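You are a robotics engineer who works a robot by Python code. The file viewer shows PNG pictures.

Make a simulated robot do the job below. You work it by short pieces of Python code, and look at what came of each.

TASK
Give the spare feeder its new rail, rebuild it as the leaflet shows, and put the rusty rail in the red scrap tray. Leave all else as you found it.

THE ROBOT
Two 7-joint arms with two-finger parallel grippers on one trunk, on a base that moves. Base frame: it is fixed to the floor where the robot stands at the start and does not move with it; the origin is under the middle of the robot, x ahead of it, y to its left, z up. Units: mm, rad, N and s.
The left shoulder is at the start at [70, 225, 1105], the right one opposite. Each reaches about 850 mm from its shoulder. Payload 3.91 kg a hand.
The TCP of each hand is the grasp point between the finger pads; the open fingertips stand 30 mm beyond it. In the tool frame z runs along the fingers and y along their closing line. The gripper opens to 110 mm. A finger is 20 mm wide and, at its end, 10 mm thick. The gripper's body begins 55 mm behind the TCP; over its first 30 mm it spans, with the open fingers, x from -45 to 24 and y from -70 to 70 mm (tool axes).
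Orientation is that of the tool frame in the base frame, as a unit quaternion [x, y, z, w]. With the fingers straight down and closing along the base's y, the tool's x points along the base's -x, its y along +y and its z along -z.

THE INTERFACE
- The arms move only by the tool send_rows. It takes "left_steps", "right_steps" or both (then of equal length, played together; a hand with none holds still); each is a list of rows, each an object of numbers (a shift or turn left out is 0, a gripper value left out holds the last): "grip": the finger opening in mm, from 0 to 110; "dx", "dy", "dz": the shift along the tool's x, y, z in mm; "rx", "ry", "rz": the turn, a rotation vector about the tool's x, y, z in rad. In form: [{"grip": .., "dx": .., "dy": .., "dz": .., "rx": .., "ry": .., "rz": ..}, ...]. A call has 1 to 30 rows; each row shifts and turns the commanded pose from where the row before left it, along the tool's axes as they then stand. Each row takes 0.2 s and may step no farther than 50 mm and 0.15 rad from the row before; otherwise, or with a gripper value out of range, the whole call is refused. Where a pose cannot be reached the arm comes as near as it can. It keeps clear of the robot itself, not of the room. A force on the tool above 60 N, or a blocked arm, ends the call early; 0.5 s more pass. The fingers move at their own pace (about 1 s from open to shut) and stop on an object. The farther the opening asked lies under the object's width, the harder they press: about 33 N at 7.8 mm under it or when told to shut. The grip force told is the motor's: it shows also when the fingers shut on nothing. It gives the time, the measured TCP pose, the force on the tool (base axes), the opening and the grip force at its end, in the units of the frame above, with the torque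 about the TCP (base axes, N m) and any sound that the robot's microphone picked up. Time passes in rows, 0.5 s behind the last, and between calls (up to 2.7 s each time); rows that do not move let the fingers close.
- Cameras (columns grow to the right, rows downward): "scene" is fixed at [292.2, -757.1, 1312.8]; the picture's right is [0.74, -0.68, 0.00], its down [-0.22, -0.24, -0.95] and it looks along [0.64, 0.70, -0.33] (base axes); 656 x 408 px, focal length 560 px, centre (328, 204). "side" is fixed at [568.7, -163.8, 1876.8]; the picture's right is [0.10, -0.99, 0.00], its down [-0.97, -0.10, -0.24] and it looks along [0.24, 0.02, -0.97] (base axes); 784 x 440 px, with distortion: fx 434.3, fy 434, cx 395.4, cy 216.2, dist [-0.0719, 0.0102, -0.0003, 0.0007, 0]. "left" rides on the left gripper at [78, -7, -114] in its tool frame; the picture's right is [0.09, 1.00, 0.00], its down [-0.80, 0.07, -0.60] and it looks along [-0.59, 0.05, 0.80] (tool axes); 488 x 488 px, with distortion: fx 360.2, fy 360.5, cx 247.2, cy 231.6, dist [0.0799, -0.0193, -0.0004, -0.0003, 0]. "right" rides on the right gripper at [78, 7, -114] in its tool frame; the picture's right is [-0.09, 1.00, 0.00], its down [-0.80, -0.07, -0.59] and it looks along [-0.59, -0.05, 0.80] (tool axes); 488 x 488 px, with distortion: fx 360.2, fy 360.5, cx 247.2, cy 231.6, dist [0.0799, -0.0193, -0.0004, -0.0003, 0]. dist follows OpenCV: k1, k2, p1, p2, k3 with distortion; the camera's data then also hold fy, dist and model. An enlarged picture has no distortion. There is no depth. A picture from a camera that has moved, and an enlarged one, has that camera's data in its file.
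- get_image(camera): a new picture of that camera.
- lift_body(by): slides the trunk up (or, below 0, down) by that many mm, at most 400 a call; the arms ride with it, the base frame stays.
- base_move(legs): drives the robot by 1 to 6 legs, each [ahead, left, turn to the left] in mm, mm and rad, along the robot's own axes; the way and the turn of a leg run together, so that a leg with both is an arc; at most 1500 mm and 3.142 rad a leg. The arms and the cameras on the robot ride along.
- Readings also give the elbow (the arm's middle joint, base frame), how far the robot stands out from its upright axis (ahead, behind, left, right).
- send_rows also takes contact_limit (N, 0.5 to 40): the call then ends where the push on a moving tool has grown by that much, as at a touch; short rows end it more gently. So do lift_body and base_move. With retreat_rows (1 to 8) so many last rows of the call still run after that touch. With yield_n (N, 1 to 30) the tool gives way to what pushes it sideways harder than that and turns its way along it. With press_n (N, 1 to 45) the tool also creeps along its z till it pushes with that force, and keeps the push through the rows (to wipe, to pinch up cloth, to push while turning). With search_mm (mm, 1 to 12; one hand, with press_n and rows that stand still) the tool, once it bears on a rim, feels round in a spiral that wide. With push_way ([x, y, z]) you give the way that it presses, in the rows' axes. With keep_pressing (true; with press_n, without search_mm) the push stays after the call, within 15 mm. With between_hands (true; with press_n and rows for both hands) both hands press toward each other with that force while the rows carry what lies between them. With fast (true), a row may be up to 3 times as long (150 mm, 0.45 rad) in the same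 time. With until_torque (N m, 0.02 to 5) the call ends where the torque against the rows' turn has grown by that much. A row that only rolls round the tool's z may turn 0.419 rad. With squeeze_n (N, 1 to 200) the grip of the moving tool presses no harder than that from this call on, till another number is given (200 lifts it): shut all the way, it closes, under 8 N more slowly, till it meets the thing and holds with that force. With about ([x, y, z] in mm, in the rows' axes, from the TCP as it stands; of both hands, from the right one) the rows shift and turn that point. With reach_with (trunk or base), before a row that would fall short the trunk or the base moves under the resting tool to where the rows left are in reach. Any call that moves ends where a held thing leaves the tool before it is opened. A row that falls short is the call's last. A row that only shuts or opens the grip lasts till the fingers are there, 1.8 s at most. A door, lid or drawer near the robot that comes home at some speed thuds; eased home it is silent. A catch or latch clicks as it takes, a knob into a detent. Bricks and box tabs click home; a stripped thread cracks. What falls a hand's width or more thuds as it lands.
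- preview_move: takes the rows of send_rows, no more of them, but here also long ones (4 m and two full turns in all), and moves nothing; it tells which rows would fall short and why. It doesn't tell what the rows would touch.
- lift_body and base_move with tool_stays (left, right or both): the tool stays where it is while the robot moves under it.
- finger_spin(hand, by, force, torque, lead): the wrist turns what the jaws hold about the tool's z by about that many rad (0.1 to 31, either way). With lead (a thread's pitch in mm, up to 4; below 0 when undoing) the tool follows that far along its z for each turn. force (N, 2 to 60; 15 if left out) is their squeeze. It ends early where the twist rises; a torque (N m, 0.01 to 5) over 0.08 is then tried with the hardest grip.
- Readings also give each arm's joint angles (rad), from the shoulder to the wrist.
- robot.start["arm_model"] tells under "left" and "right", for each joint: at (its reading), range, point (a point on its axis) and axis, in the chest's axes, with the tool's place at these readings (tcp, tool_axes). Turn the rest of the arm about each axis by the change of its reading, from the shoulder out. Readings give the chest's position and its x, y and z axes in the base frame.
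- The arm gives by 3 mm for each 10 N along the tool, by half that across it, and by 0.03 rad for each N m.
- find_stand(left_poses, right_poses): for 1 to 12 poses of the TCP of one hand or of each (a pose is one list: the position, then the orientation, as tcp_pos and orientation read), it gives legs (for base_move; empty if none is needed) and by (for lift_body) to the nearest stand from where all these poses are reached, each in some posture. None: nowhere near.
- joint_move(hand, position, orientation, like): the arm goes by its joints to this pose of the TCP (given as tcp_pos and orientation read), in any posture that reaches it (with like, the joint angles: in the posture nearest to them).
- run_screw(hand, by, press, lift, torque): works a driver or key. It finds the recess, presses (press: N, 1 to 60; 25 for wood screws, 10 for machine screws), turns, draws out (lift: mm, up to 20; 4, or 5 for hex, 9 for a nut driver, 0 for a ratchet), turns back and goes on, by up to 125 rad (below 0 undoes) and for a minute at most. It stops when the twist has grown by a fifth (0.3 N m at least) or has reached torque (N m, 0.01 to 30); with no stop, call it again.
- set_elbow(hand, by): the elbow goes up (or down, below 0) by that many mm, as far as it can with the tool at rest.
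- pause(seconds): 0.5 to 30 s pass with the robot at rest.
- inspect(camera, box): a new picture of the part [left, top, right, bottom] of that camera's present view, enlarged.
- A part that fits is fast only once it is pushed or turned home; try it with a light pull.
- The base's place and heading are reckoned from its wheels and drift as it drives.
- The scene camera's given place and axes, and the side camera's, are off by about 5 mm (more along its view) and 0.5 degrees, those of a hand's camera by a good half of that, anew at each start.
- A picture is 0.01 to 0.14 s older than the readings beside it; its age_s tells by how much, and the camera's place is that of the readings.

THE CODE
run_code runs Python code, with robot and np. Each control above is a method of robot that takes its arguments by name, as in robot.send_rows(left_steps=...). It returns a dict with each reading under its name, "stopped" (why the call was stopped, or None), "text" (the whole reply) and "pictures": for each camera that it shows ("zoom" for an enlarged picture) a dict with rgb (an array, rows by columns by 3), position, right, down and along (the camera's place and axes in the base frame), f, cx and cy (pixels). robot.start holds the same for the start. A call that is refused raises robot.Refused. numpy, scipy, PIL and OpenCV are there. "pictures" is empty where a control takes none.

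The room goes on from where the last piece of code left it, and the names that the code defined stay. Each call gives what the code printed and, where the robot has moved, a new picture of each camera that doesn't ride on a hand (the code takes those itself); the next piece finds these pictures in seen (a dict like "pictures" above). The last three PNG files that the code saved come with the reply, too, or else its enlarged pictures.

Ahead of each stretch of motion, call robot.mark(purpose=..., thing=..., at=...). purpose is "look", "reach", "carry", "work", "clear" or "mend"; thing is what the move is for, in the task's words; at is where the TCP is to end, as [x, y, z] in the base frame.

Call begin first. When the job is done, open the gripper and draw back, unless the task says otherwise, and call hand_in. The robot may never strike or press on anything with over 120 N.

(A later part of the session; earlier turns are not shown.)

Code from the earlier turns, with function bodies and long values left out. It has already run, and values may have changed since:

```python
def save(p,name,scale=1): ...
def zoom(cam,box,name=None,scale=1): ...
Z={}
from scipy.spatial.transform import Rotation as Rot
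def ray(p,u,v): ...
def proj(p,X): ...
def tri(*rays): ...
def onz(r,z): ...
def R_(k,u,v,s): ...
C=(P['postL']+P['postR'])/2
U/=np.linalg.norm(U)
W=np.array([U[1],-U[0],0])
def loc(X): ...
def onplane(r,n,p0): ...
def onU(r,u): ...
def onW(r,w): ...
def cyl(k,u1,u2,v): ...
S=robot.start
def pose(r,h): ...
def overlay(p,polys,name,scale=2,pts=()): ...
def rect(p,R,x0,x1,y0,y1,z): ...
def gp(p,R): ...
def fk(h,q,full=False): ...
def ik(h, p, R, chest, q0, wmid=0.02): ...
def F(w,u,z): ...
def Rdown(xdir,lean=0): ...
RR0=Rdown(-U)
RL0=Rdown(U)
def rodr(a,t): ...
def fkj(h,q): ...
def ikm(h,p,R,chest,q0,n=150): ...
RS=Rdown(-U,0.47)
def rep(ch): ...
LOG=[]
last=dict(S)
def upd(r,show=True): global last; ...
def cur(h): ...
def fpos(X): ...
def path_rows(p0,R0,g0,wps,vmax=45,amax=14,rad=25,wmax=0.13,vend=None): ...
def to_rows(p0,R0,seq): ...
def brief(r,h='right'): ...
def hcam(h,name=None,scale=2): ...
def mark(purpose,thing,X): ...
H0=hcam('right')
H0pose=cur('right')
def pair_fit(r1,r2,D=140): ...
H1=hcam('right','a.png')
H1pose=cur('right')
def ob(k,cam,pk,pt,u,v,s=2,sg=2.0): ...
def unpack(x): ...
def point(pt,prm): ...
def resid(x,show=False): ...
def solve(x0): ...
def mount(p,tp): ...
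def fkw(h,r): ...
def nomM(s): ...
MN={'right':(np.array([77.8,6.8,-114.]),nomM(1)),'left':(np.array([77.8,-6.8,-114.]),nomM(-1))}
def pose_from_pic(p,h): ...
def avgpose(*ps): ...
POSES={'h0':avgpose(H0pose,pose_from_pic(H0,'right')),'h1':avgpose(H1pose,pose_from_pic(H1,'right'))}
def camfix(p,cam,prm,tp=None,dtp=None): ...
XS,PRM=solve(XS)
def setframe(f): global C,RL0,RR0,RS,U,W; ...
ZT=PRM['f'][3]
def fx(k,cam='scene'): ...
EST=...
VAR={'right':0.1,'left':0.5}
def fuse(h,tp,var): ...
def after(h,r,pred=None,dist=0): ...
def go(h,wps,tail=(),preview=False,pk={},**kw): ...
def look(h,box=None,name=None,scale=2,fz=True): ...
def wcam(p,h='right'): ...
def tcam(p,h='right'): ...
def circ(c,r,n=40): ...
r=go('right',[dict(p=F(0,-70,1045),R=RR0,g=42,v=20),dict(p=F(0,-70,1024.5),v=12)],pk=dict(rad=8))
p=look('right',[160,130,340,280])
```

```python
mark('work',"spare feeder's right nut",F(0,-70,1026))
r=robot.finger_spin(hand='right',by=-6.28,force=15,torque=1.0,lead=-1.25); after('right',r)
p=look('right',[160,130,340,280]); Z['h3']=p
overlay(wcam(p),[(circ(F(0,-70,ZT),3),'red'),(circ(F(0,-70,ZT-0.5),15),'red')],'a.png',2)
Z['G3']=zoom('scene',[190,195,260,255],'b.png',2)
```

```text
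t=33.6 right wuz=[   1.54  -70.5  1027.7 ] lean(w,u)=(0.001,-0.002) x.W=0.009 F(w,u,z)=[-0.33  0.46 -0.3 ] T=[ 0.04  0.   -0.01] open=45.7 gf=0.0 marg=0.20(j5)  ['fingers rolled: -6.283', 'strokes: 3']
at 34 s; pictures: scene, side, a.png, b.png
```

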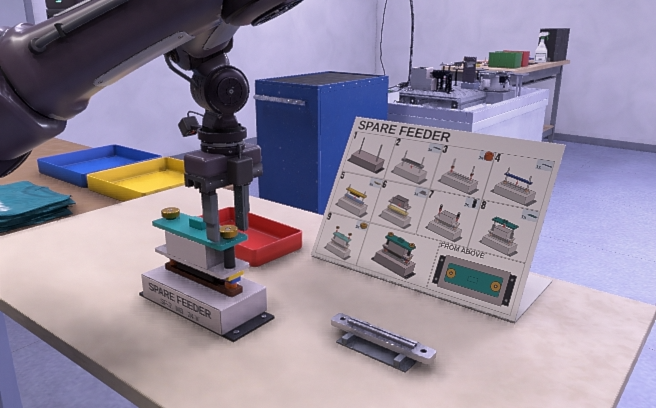

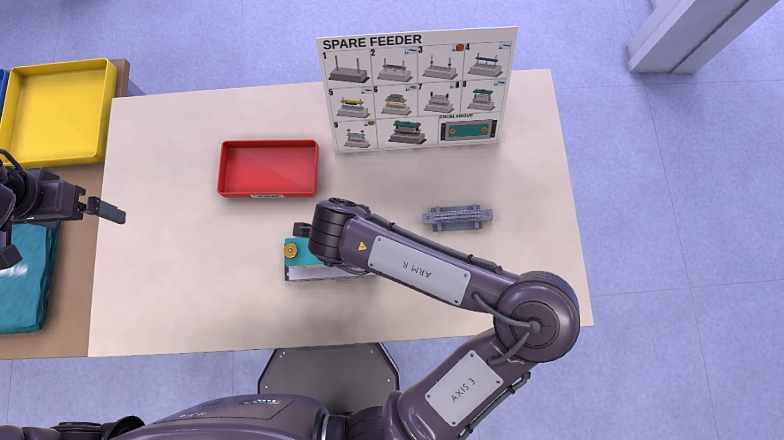

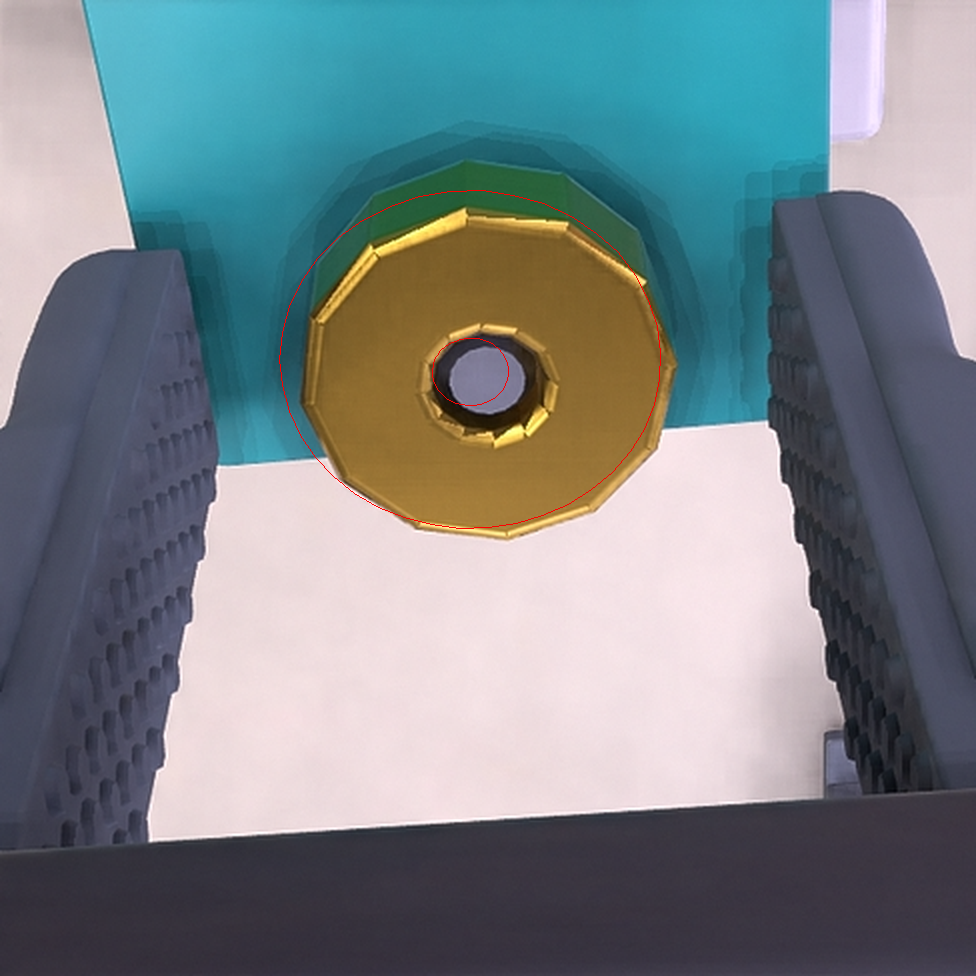

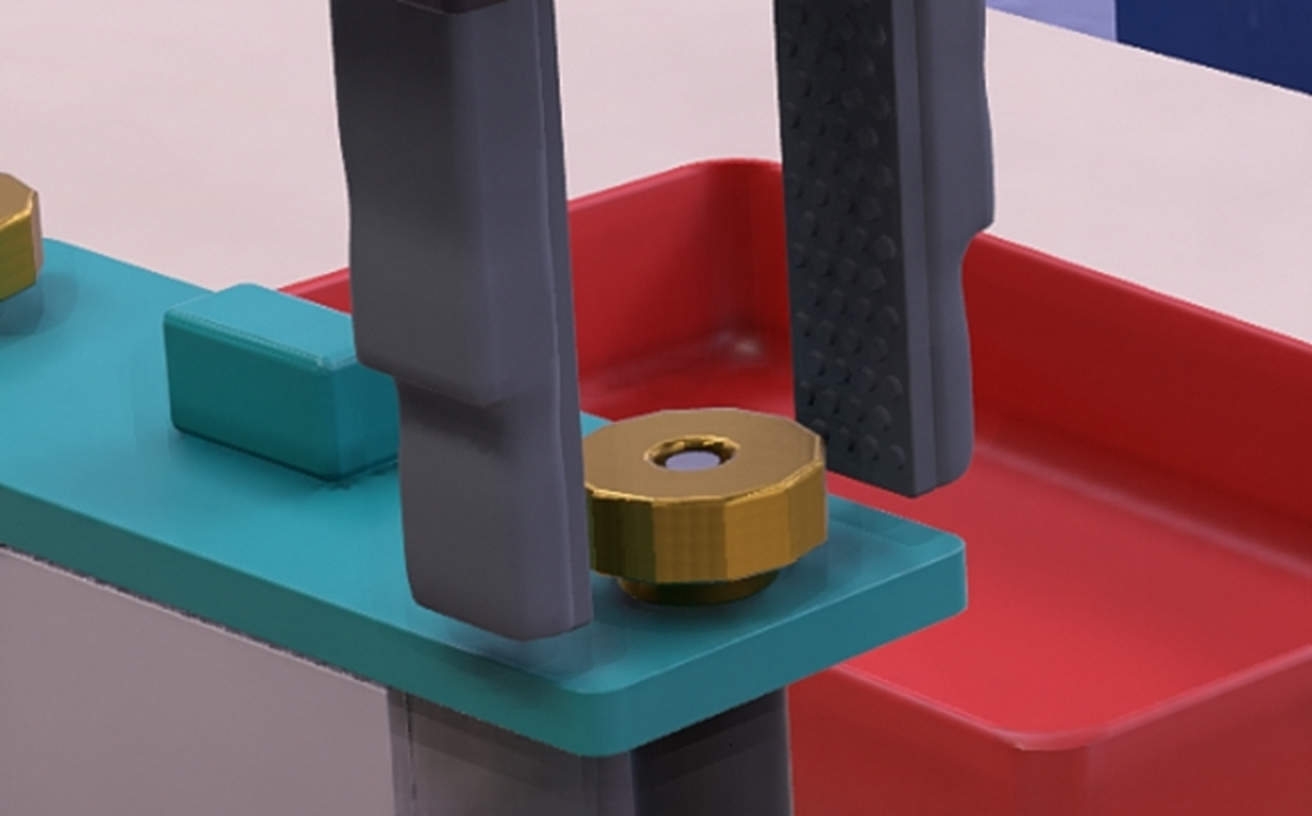

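```python
r=robot.finger_spin(hand='right',by=-25.1,force=15,torque=1.0,lead=-1.25); after('right',r)
print(r['right_joint angles'])
p=look('right',[160,130,340,280]); Z['h4']=p
overlay(wcam(p),[(circ(F(0,-70,ZT),3),'red')],'a.png',1.5)
Z['G4']=zoom('scene',[190,195,260,255],'b.png',2)
```

```text
t=104.0 right wuz=[   1.28  -70.25 1031.2 ] lean(w,u)=(-0.006,-0.004) x.W=-0.761 F(w,u,z)=[ 1.05 -0.99  0.2 ] T=[-0.01 -0.02  0.02] open=45.1 gf=0.1 marg=0.02(j5)  ['fingers rolled: -16.581', 'strokes: 6']
[2.086, 0.846, -1.922, 2.105, -1.442, 0.311, -2.789]
at 104 s; pictures: scene, side, a.png, b.png
```

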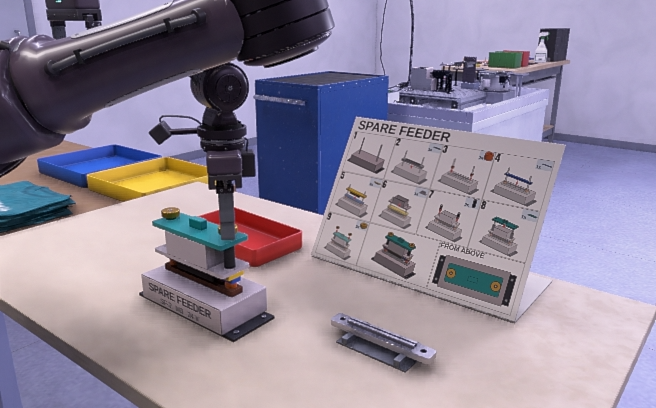

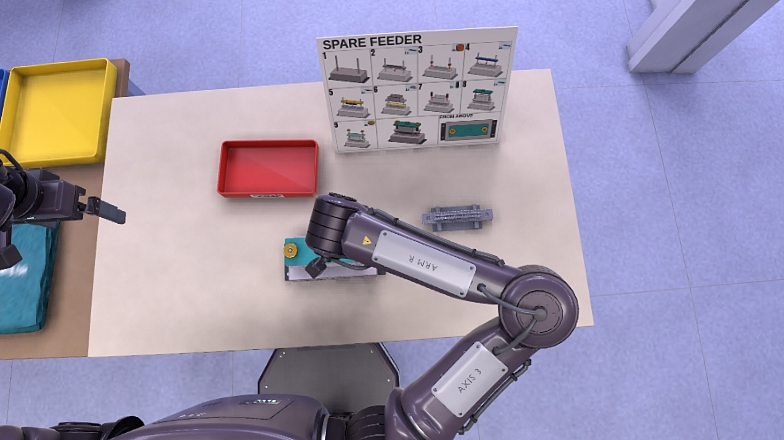

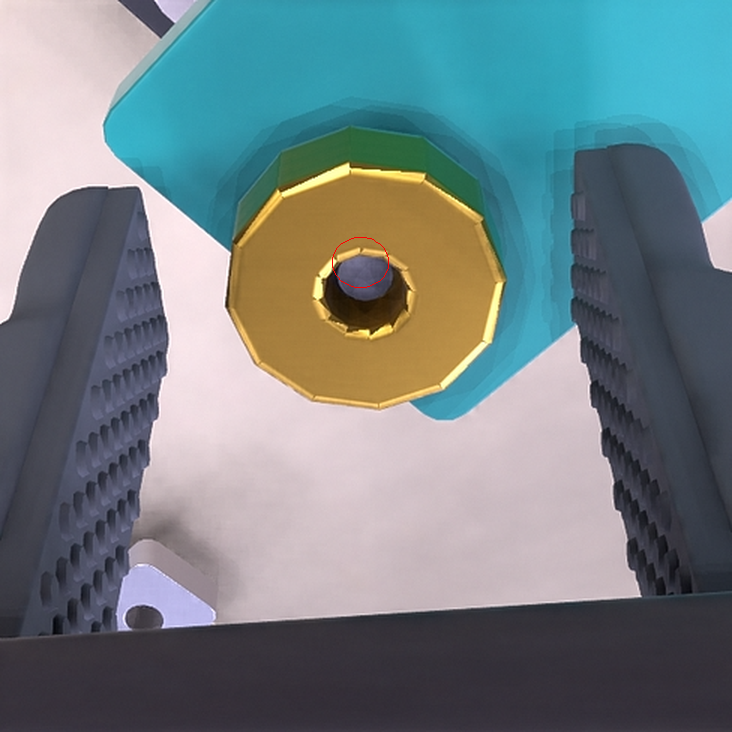

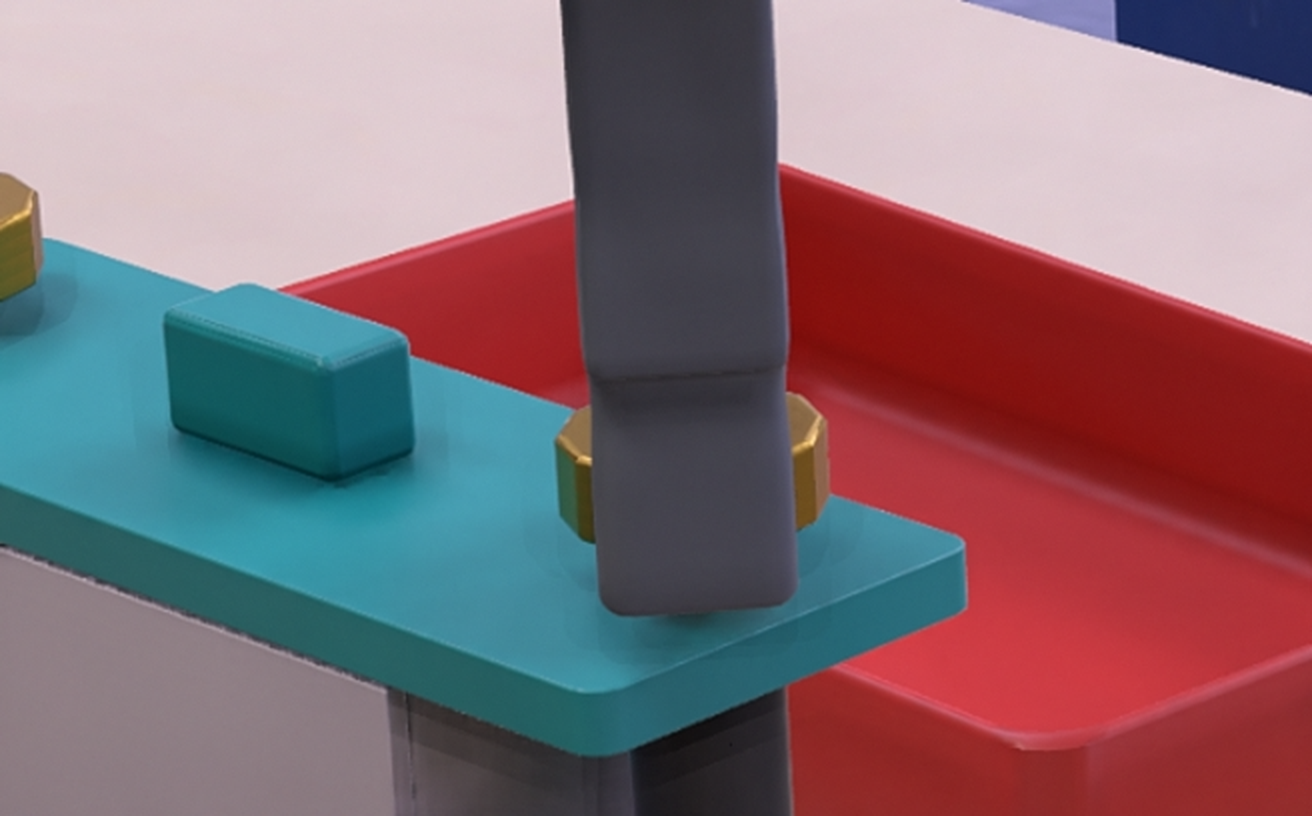

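```python
r=robot.finger_spin(hand='right',by=-31,force=15,torque=1.0,lead=-1.25); after('right',r)
print(r['right_joint angles'])
p=look('right',[160,130,340,280]); Z['h4']=p
overlay(wcam(p),[(circ(F(0,-70,ZT),3),'red')],'a.png',1.5)
Z['G4']=zoom('scene',[190,195,260,255],'b.png',1.5)
```

```text
t=134.0 right wuz=[   0.87  -69.67 1038.9 ] lean(w,u)=(0.002,-0.001) x.W=-0.637 F(w,u,z)=[ 0.48  0.43 -0.9 ] T=[ 0.02 -0.04  0.03] open=28.9 gf=12.5 marg=0.09(j5) it has come off its thread and is still held ['fingers rolled: -6.109', 'strokes: 3', 'stopped: it has come off its thread and is still held']
[2.196, 0.827, -2.025, 2.124, -1.377, 0.356, -2.597]
at 134 s; pictures: scene, side, a.png, b.png
```

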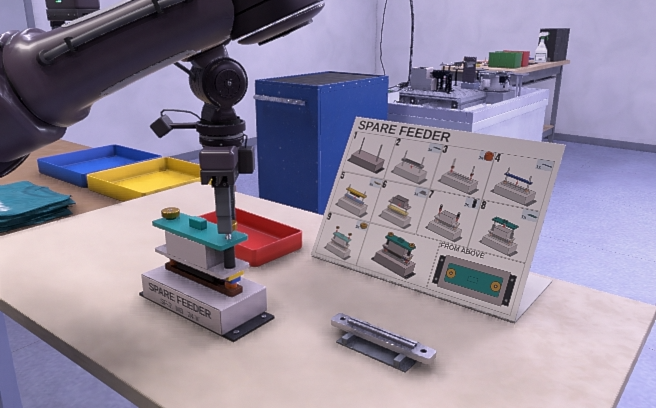

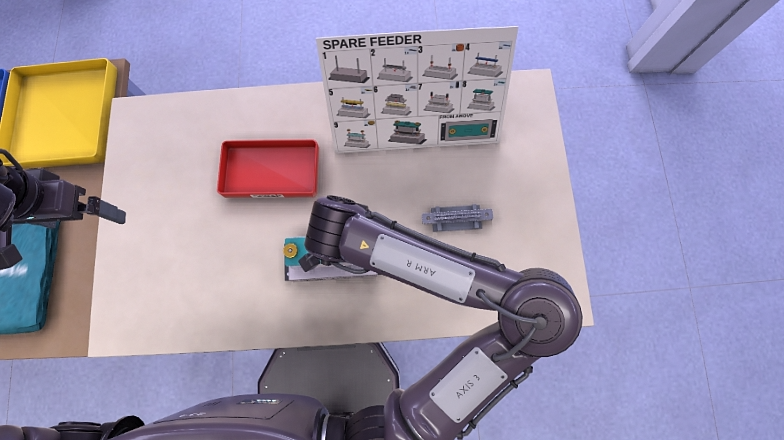

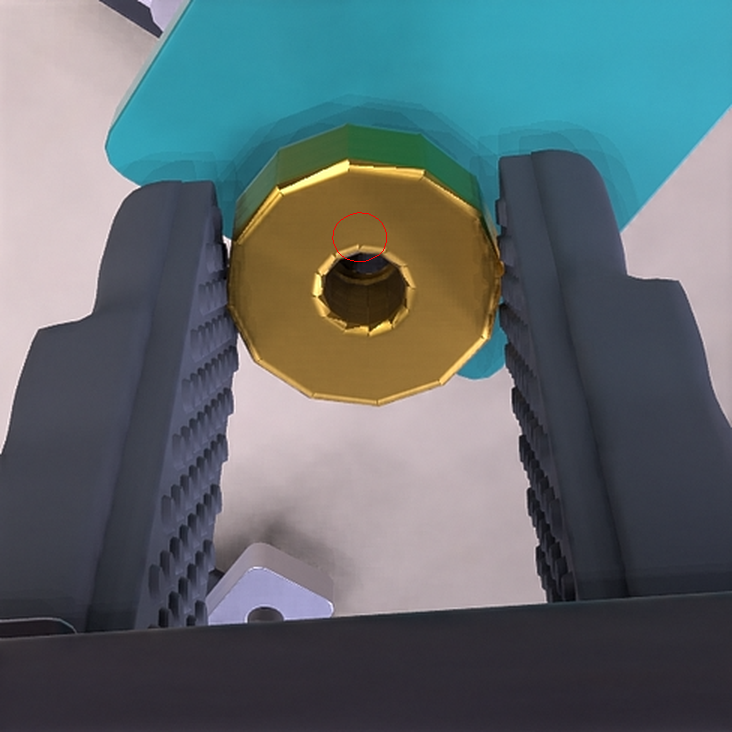

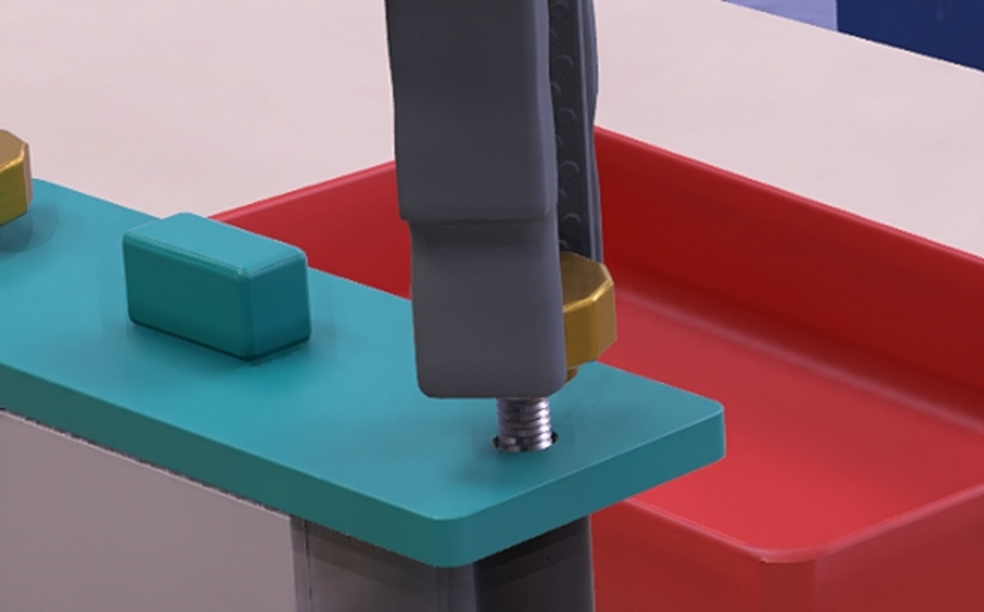

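```python
def yawR(deg,base=None): return Rot.from_euler('z',deg,degrees=True)*(RR0 if base is None else base)
def getyaw(h='right'):
    x=EST[h][1].apply([1,0,0]); return np.degrees(np.arctan2(x@W,-x@U))
TAB=850.3
y0=getyaw()%360; print(y0,loc(EST['right'][0]))
l=loc(EST['right'][0])
PARK={}
wps=[dict(p=F(l[0]-0.3,l[1],1062),R=yawR(y0),v=14,r=12),dict(p=F(36,-160,1050),R=yawR(y0-55),r=45),dict(p=F(40,-165,905),R=yawR(100),r=10),dict(p=F(40,-165,TAB+34.4),R=yawR(100),v=8)]
go('right',wps,preview=True)
mark('carry','right nut',wps[-1]['p'])
r=go('right',wps,tail=[{},{}])
p=look('right',[160,130,340,280],'a.png',1.5); Z['nutRpark']=p
Z['G5']=zoom('scene',[270,270,370,350],'b.png',1.5)
```

```text
219.50472228667752 [   0.38  -69.99 1038.37]
23 rows: every row is in reach
t=139.0 right wuz=[  40.74 -164.89  885.1 ] lean(w,u)=(-0.000,0.004) x.W=0.985 F(w,u,z)=[ 0.38 -0.17  2.9 ] T=[-0.02 -0.05  0.01] open=28.6 gf=31.9 marg=0.33(j5)  ["right joints allow a turn about the tool's z of: [4.014, -2.094]"]
   pred [  40.  -165.   884.7] est [  40.47 -164.93  884.96]
at 139 s; pictures: scene, side, a.png, b.png
```

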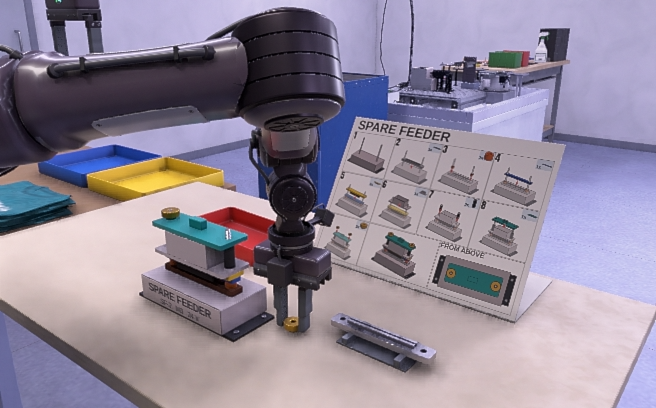

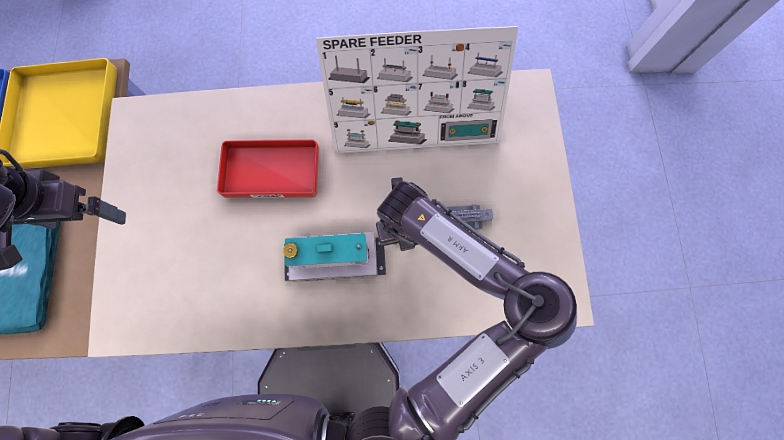

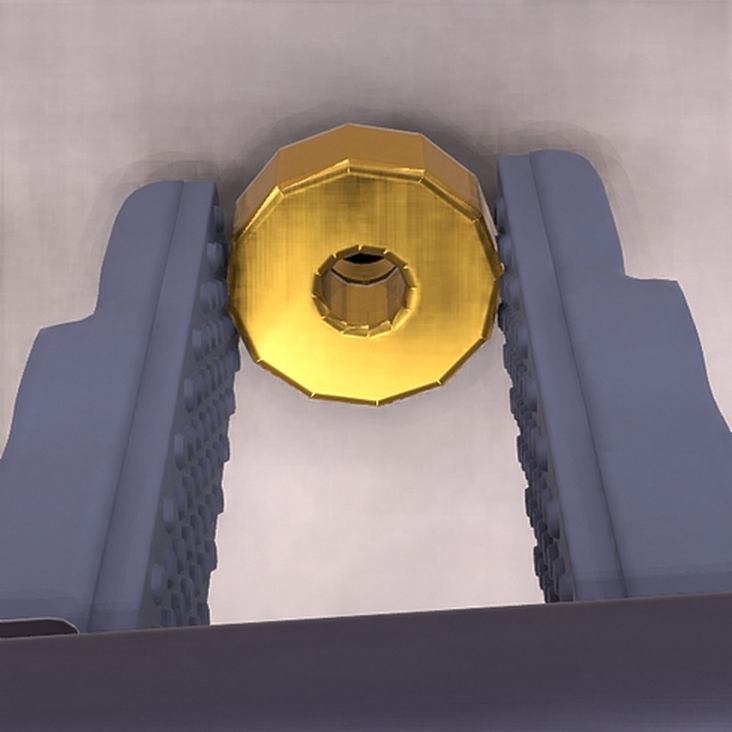

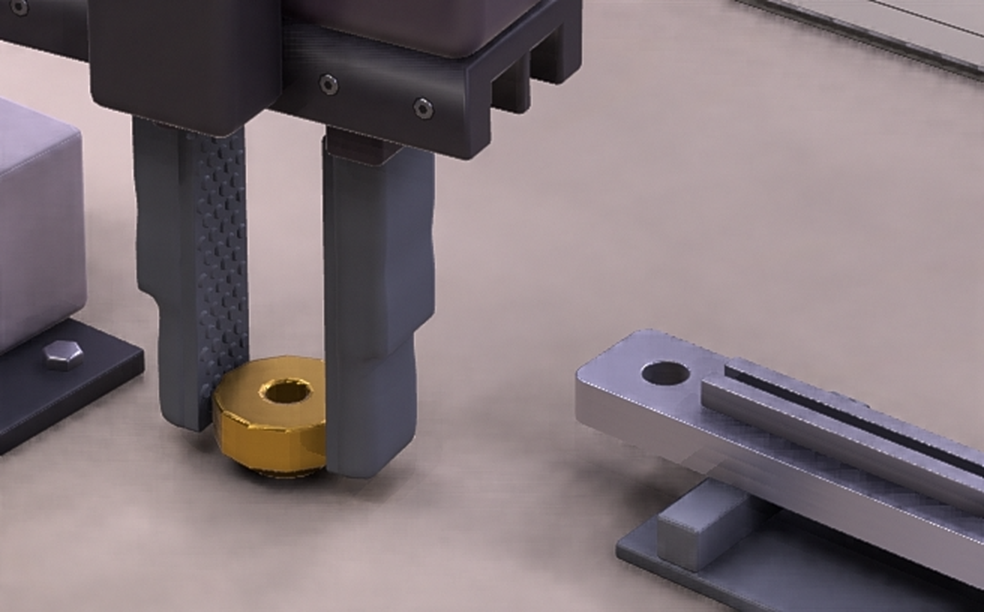

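```python
def grip(h,g,extra=0,**kw):
    r=robot.send_rows(**{h+'_steps':[{'grip':float(g)}]+[{}]*extra},**kw); after(h,r,EST[h],0); return r
def release(h,g,thing):
    mark('clear',thing,EST[h][0]); return grip(h,g)
PARK['nutR']=EST['right']
release('right',42,'right nut')
p=look('right',[160,130,340,280],'c.png',1.5); Z['nutRpark2']=p
wps=[dict(p=F(40,-165,925),R=yawR(100),r=15),dict(p=F(36,-160,1068),R=yawR(62),r=45),dict(p=F(0,70,1072),R=yawR(0),r=28),dict(p=F(0,70,1040),R=yawR(0),r=3,v=20),dict(p=F(0,70,1024.3),v=10)]
mark('reach',"spare feeder's left nut",wps[-1]['p'])
r=go('right',wps)
p=look('right',[160,130,340,280]); Z['h5']=p
overlay(wcam(p),[(circ(F(0,70,ZT),3),'red'),(circ(F(0,70,ZT-0.5),15),'red')],'a.png',2)
Z['G6']=zoom('scene',[140,180,240,250],'b.png',1.5)
```

```text
t=140.0 right wuz=[  39.94 -164.85  884.3 ] lean(w,u)=(-0.002,0.002) x.W=0.985 F(w,u,z)=[ 0.14 -0.94  0.  ] T=[-0.03 -0.01  0.05] open=42.0 gf=0.0 marg=0.33(j5)  ["right joints allow a turn about the tool's z of: [4.014, -2.094]"]
   pred [  40.61 -165.16  885.13] est [  40.4  -165.07  884.88]
t=144.5 right wuz=[  -1.53   70.65 1024.  ] lean(w,u)=(-0.000,-0.003) x.W=0.006 F(w,u,z)=[ 0.77 -0.23  0.1 ] T=[0.   0.   0.05] open=42.0 gf=0.0 marg=0.30(j5)  ["right joints allow a turn about the tool's z of: [1.396, -4.887]"]
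   pred [  -0.    70.  1024.3] est [  -1.15   70.49 1024.08]
at 145 s; pictures: scene, side, c.png, a.png, b.png
```

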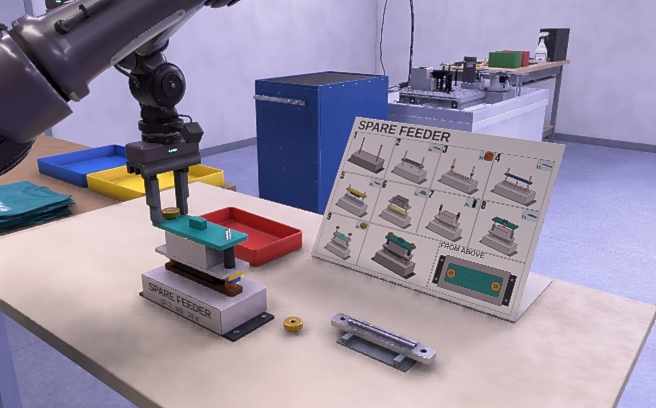

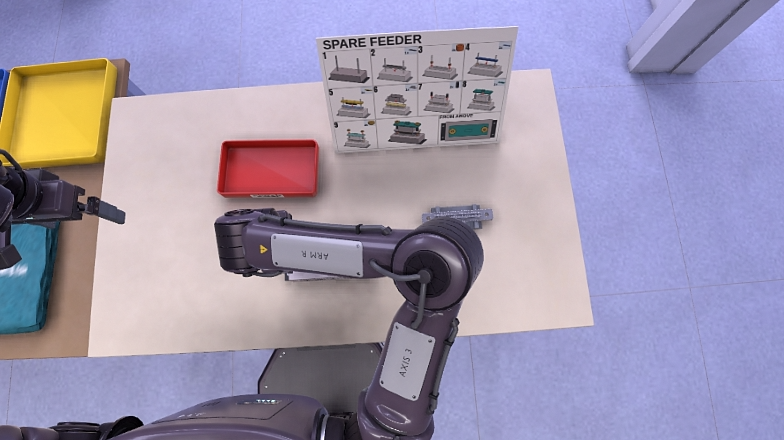

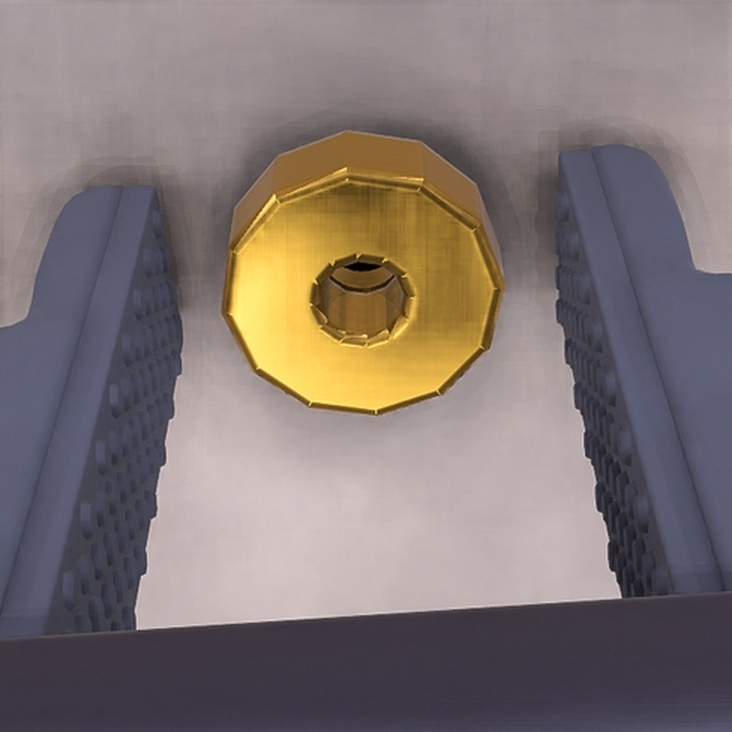

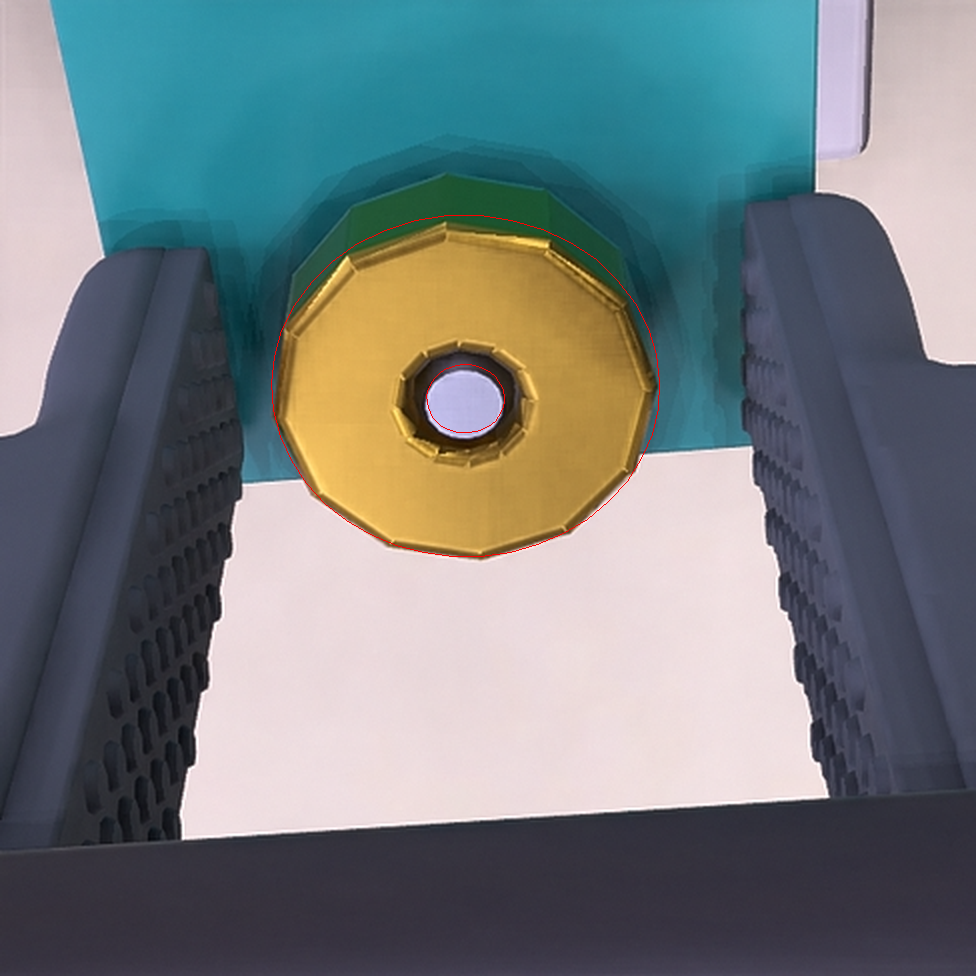

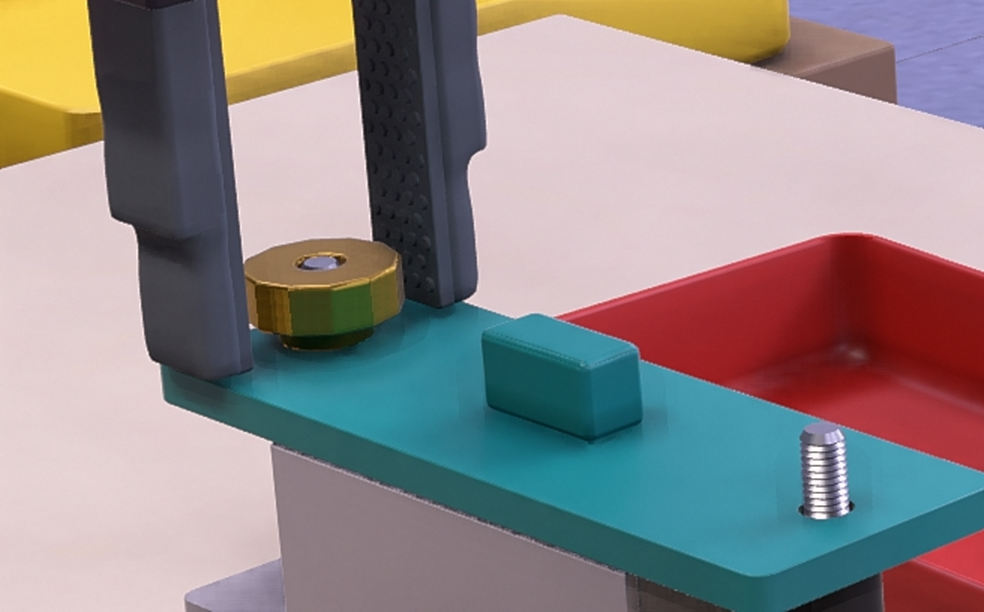

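```python
def visfix(p,u,v,X,h='right',s=2):
    Y=onz(ray(wcam(p,h),u/s,v/s),X[2]); d=X-Y; EST[h]=(EST[h][0]+d,EST[h][1]); VAR[h]=0.1; print('vis corr',np.array([d@W,d@U]),'est',loc(EST[h][0]))
visfix(Z['h5'],465,404,F(0,70,ZT))
mark('work',"spare feeder's left nut",F(0,70,1038))
r=go('right',[dict(p=F(0,70,1023.8),R=RR0,v=5)])
r=robot.finger_spin(hand='right',by=-31,force=15,torque=1.0,lead=-1.25); after('right',r)
print(r['right_joint angles'])
p=look('right',[160,130,340,280]); Z['h4']=p
overlay(wcam(p),[(circ(F(0,70,ZT),3),'red')],'a.png',1.5)
Z['G6']=zoom('scene',[140,180,240,250],'b.png',1.5)
```

```text
vis corr [-0.09 -0.42] est [  -1.48   70.49 1023.82]
t=145.0 right wuz=[   0.45   69.81 1024.2 ] lean(w,u)=(0.004,0.001) x.W=-0.004 F(w,u,z)=[-0.15 -0.28 -0.1 ] T=[ 0.04 -0.01  0.01] open=42.0 gf=0.1 marg=0.30(j5)  ["right joints allow a turn about the tool's z of: [1.396, -4.887]"]
   pred [  -0.    70.  1023.8] est [   0.07   69.97 1023.86]
t=209.0 right wuz=[   1.44   70.85 1027.  ] lean(w,u)=(-0.011,-0.002) x.W=-0.982 F(w,u,z)=[ 0.48 -0.18  0.5 ] T=[ 0.    0.01 -0.03] open=46.0 gf=0.1 marg=0.02(j7)  ['fingers rolled: -17.104', 'strokes: 6']
[2.066, 0.394, -1.89, 1.957, -1.29, 0.386, -2.978]
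at 209 s; pictures: scene, side, a.png, b.png
```

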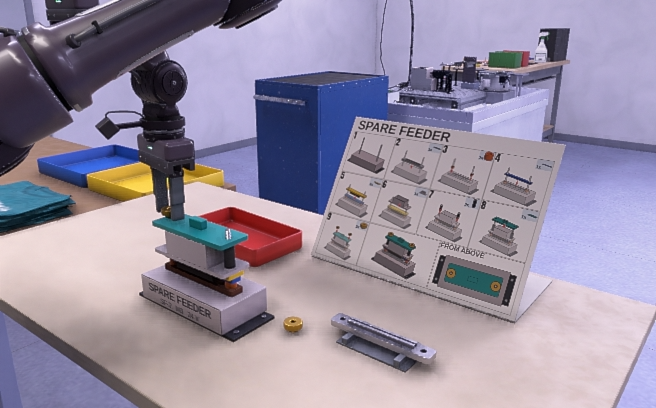

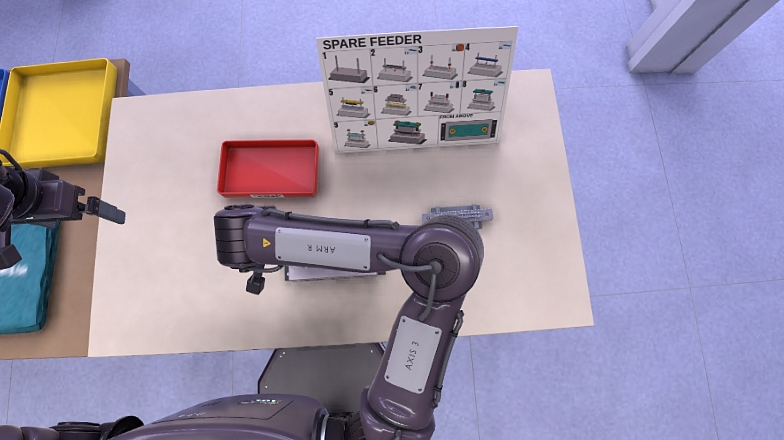

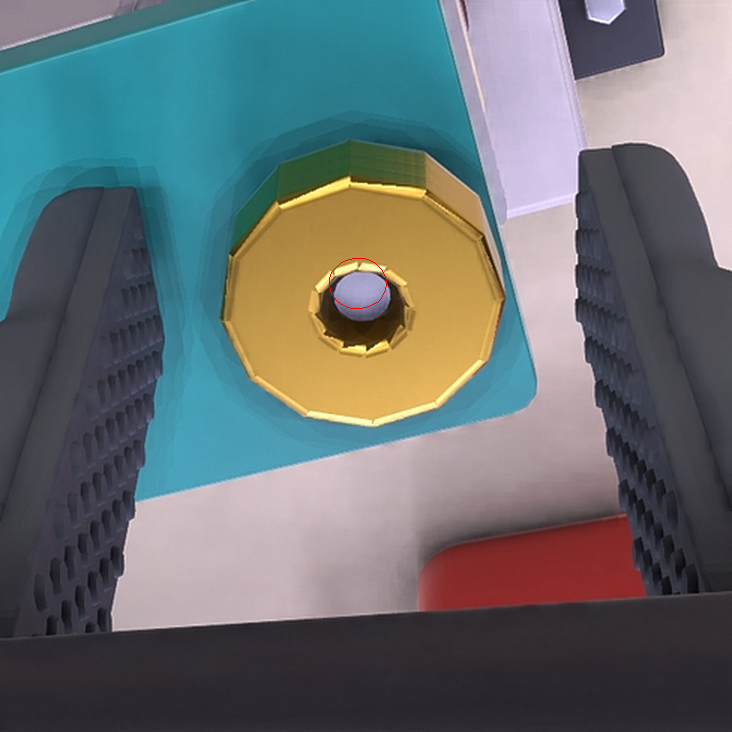

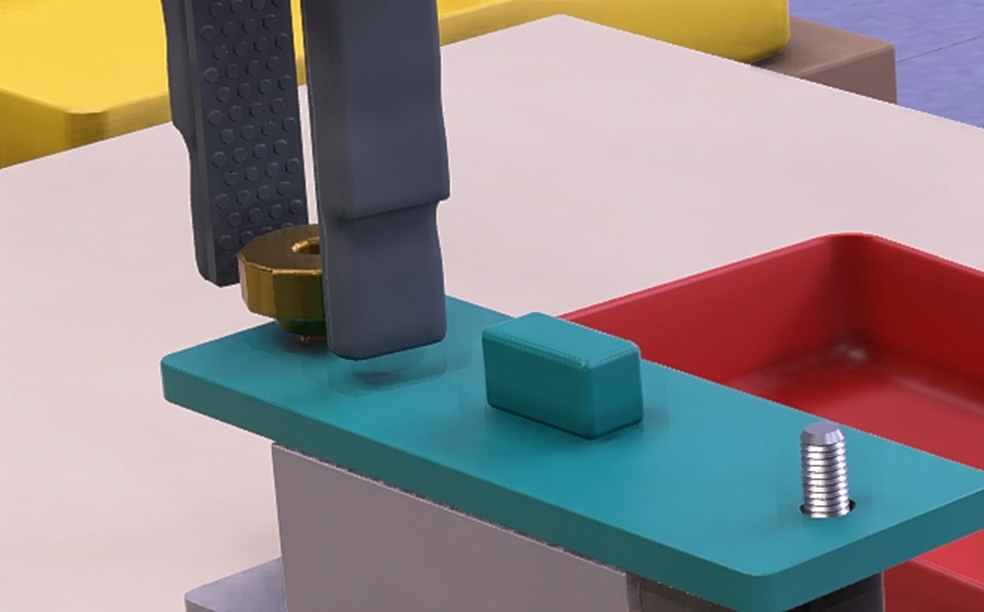

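```python
r=robot.finger_spin(hand='right',by=-31,force=15,torque=1.0,lead=-1.25); after('right',r)
print(r['right_joint angles'])
p=look('right',[160,130,340,280]); Z['h4']=p
overlay(wcam(p),[(circ(F(0,70,ZT),3),'red')],'a.png',1.5)
Z['G6']=zoom('scene',[140,180,240,250],'b.png',1.5)
```

```text
t=289.2 right wuz=[   0.91   70.13 1032.3 ] lean(w,u)=(-0.013,-0.007) x.W=0.781 F(w,u,z)=[-0.32 -0.66 -0.1 ] T=[0.03 0.   0.02] open=44.7 gf=0.0 marg=0.13(j5)  ['fingers rolled: -13.422', 'strokes: 7']
[2.049, 0.4, -1.855, 1.948, -1.332, 0.382, -0.716]
at 289 s; pictures: scene, side, a.png, b.png
```

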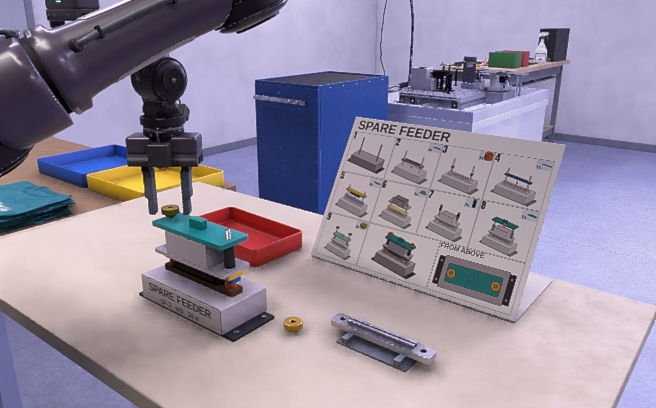

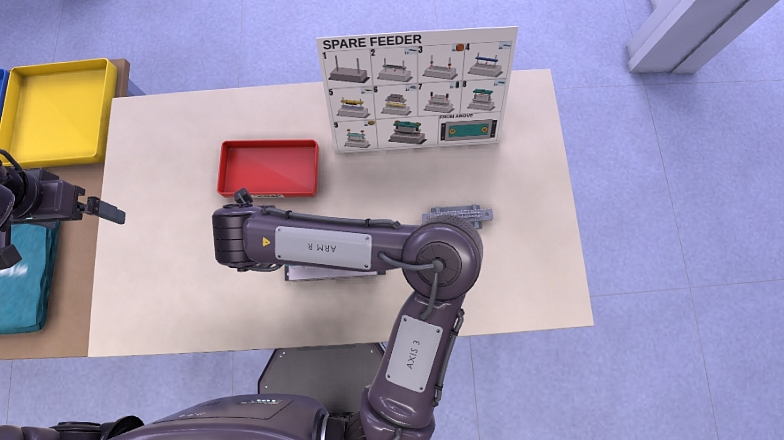

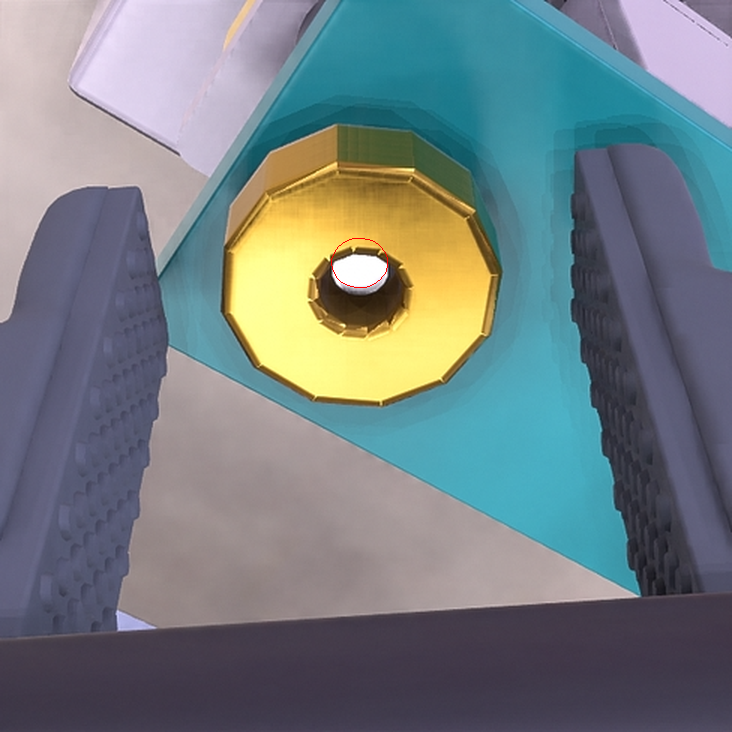

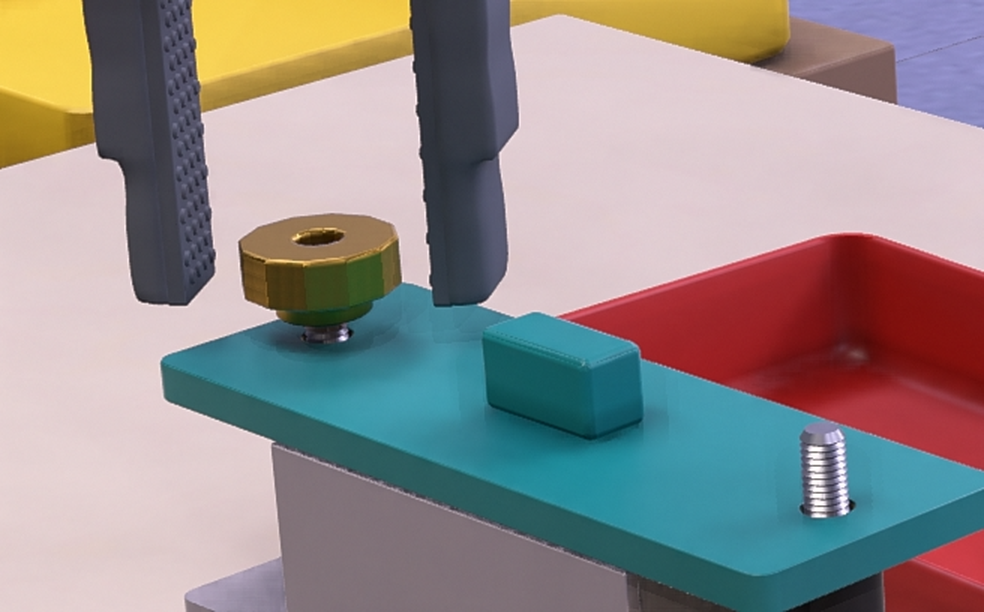

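```python
r=robot.finger_spin(hand='right',by=-9,force=15,torque=1.0,lead=-1.25); after('right',r)
print(r['right_joint angles'])
p=look('right',[160,130,340,280]); Z['h4']=p
overlay(wcam(p),[(circ(F(0,70,ZT),3),'red')],'a.png',1.5)
Z['G6']=zoom('scene',[140,180,240,250],'b.png',1.5)
```

```text
t=337.1 right wuz=[  -0.2    71.34 1035.4 ] lean(w,u)=(-0.020,-0.011) x.W=0.972 F(w,u,z)=[ 0.52 -0.5   0.5 ] T=[-0.01 -0.02  0.01] open=45.9 gf=0.1 marg=0.03(j5)  ['fingers rolled: -9.006', 'strokes: 5']
[1.969, 0.407, -1.758, 1.922, -1.435, 0.347, -0.305]
at 337 s; pictures: scene, side, a.png, b.png
```

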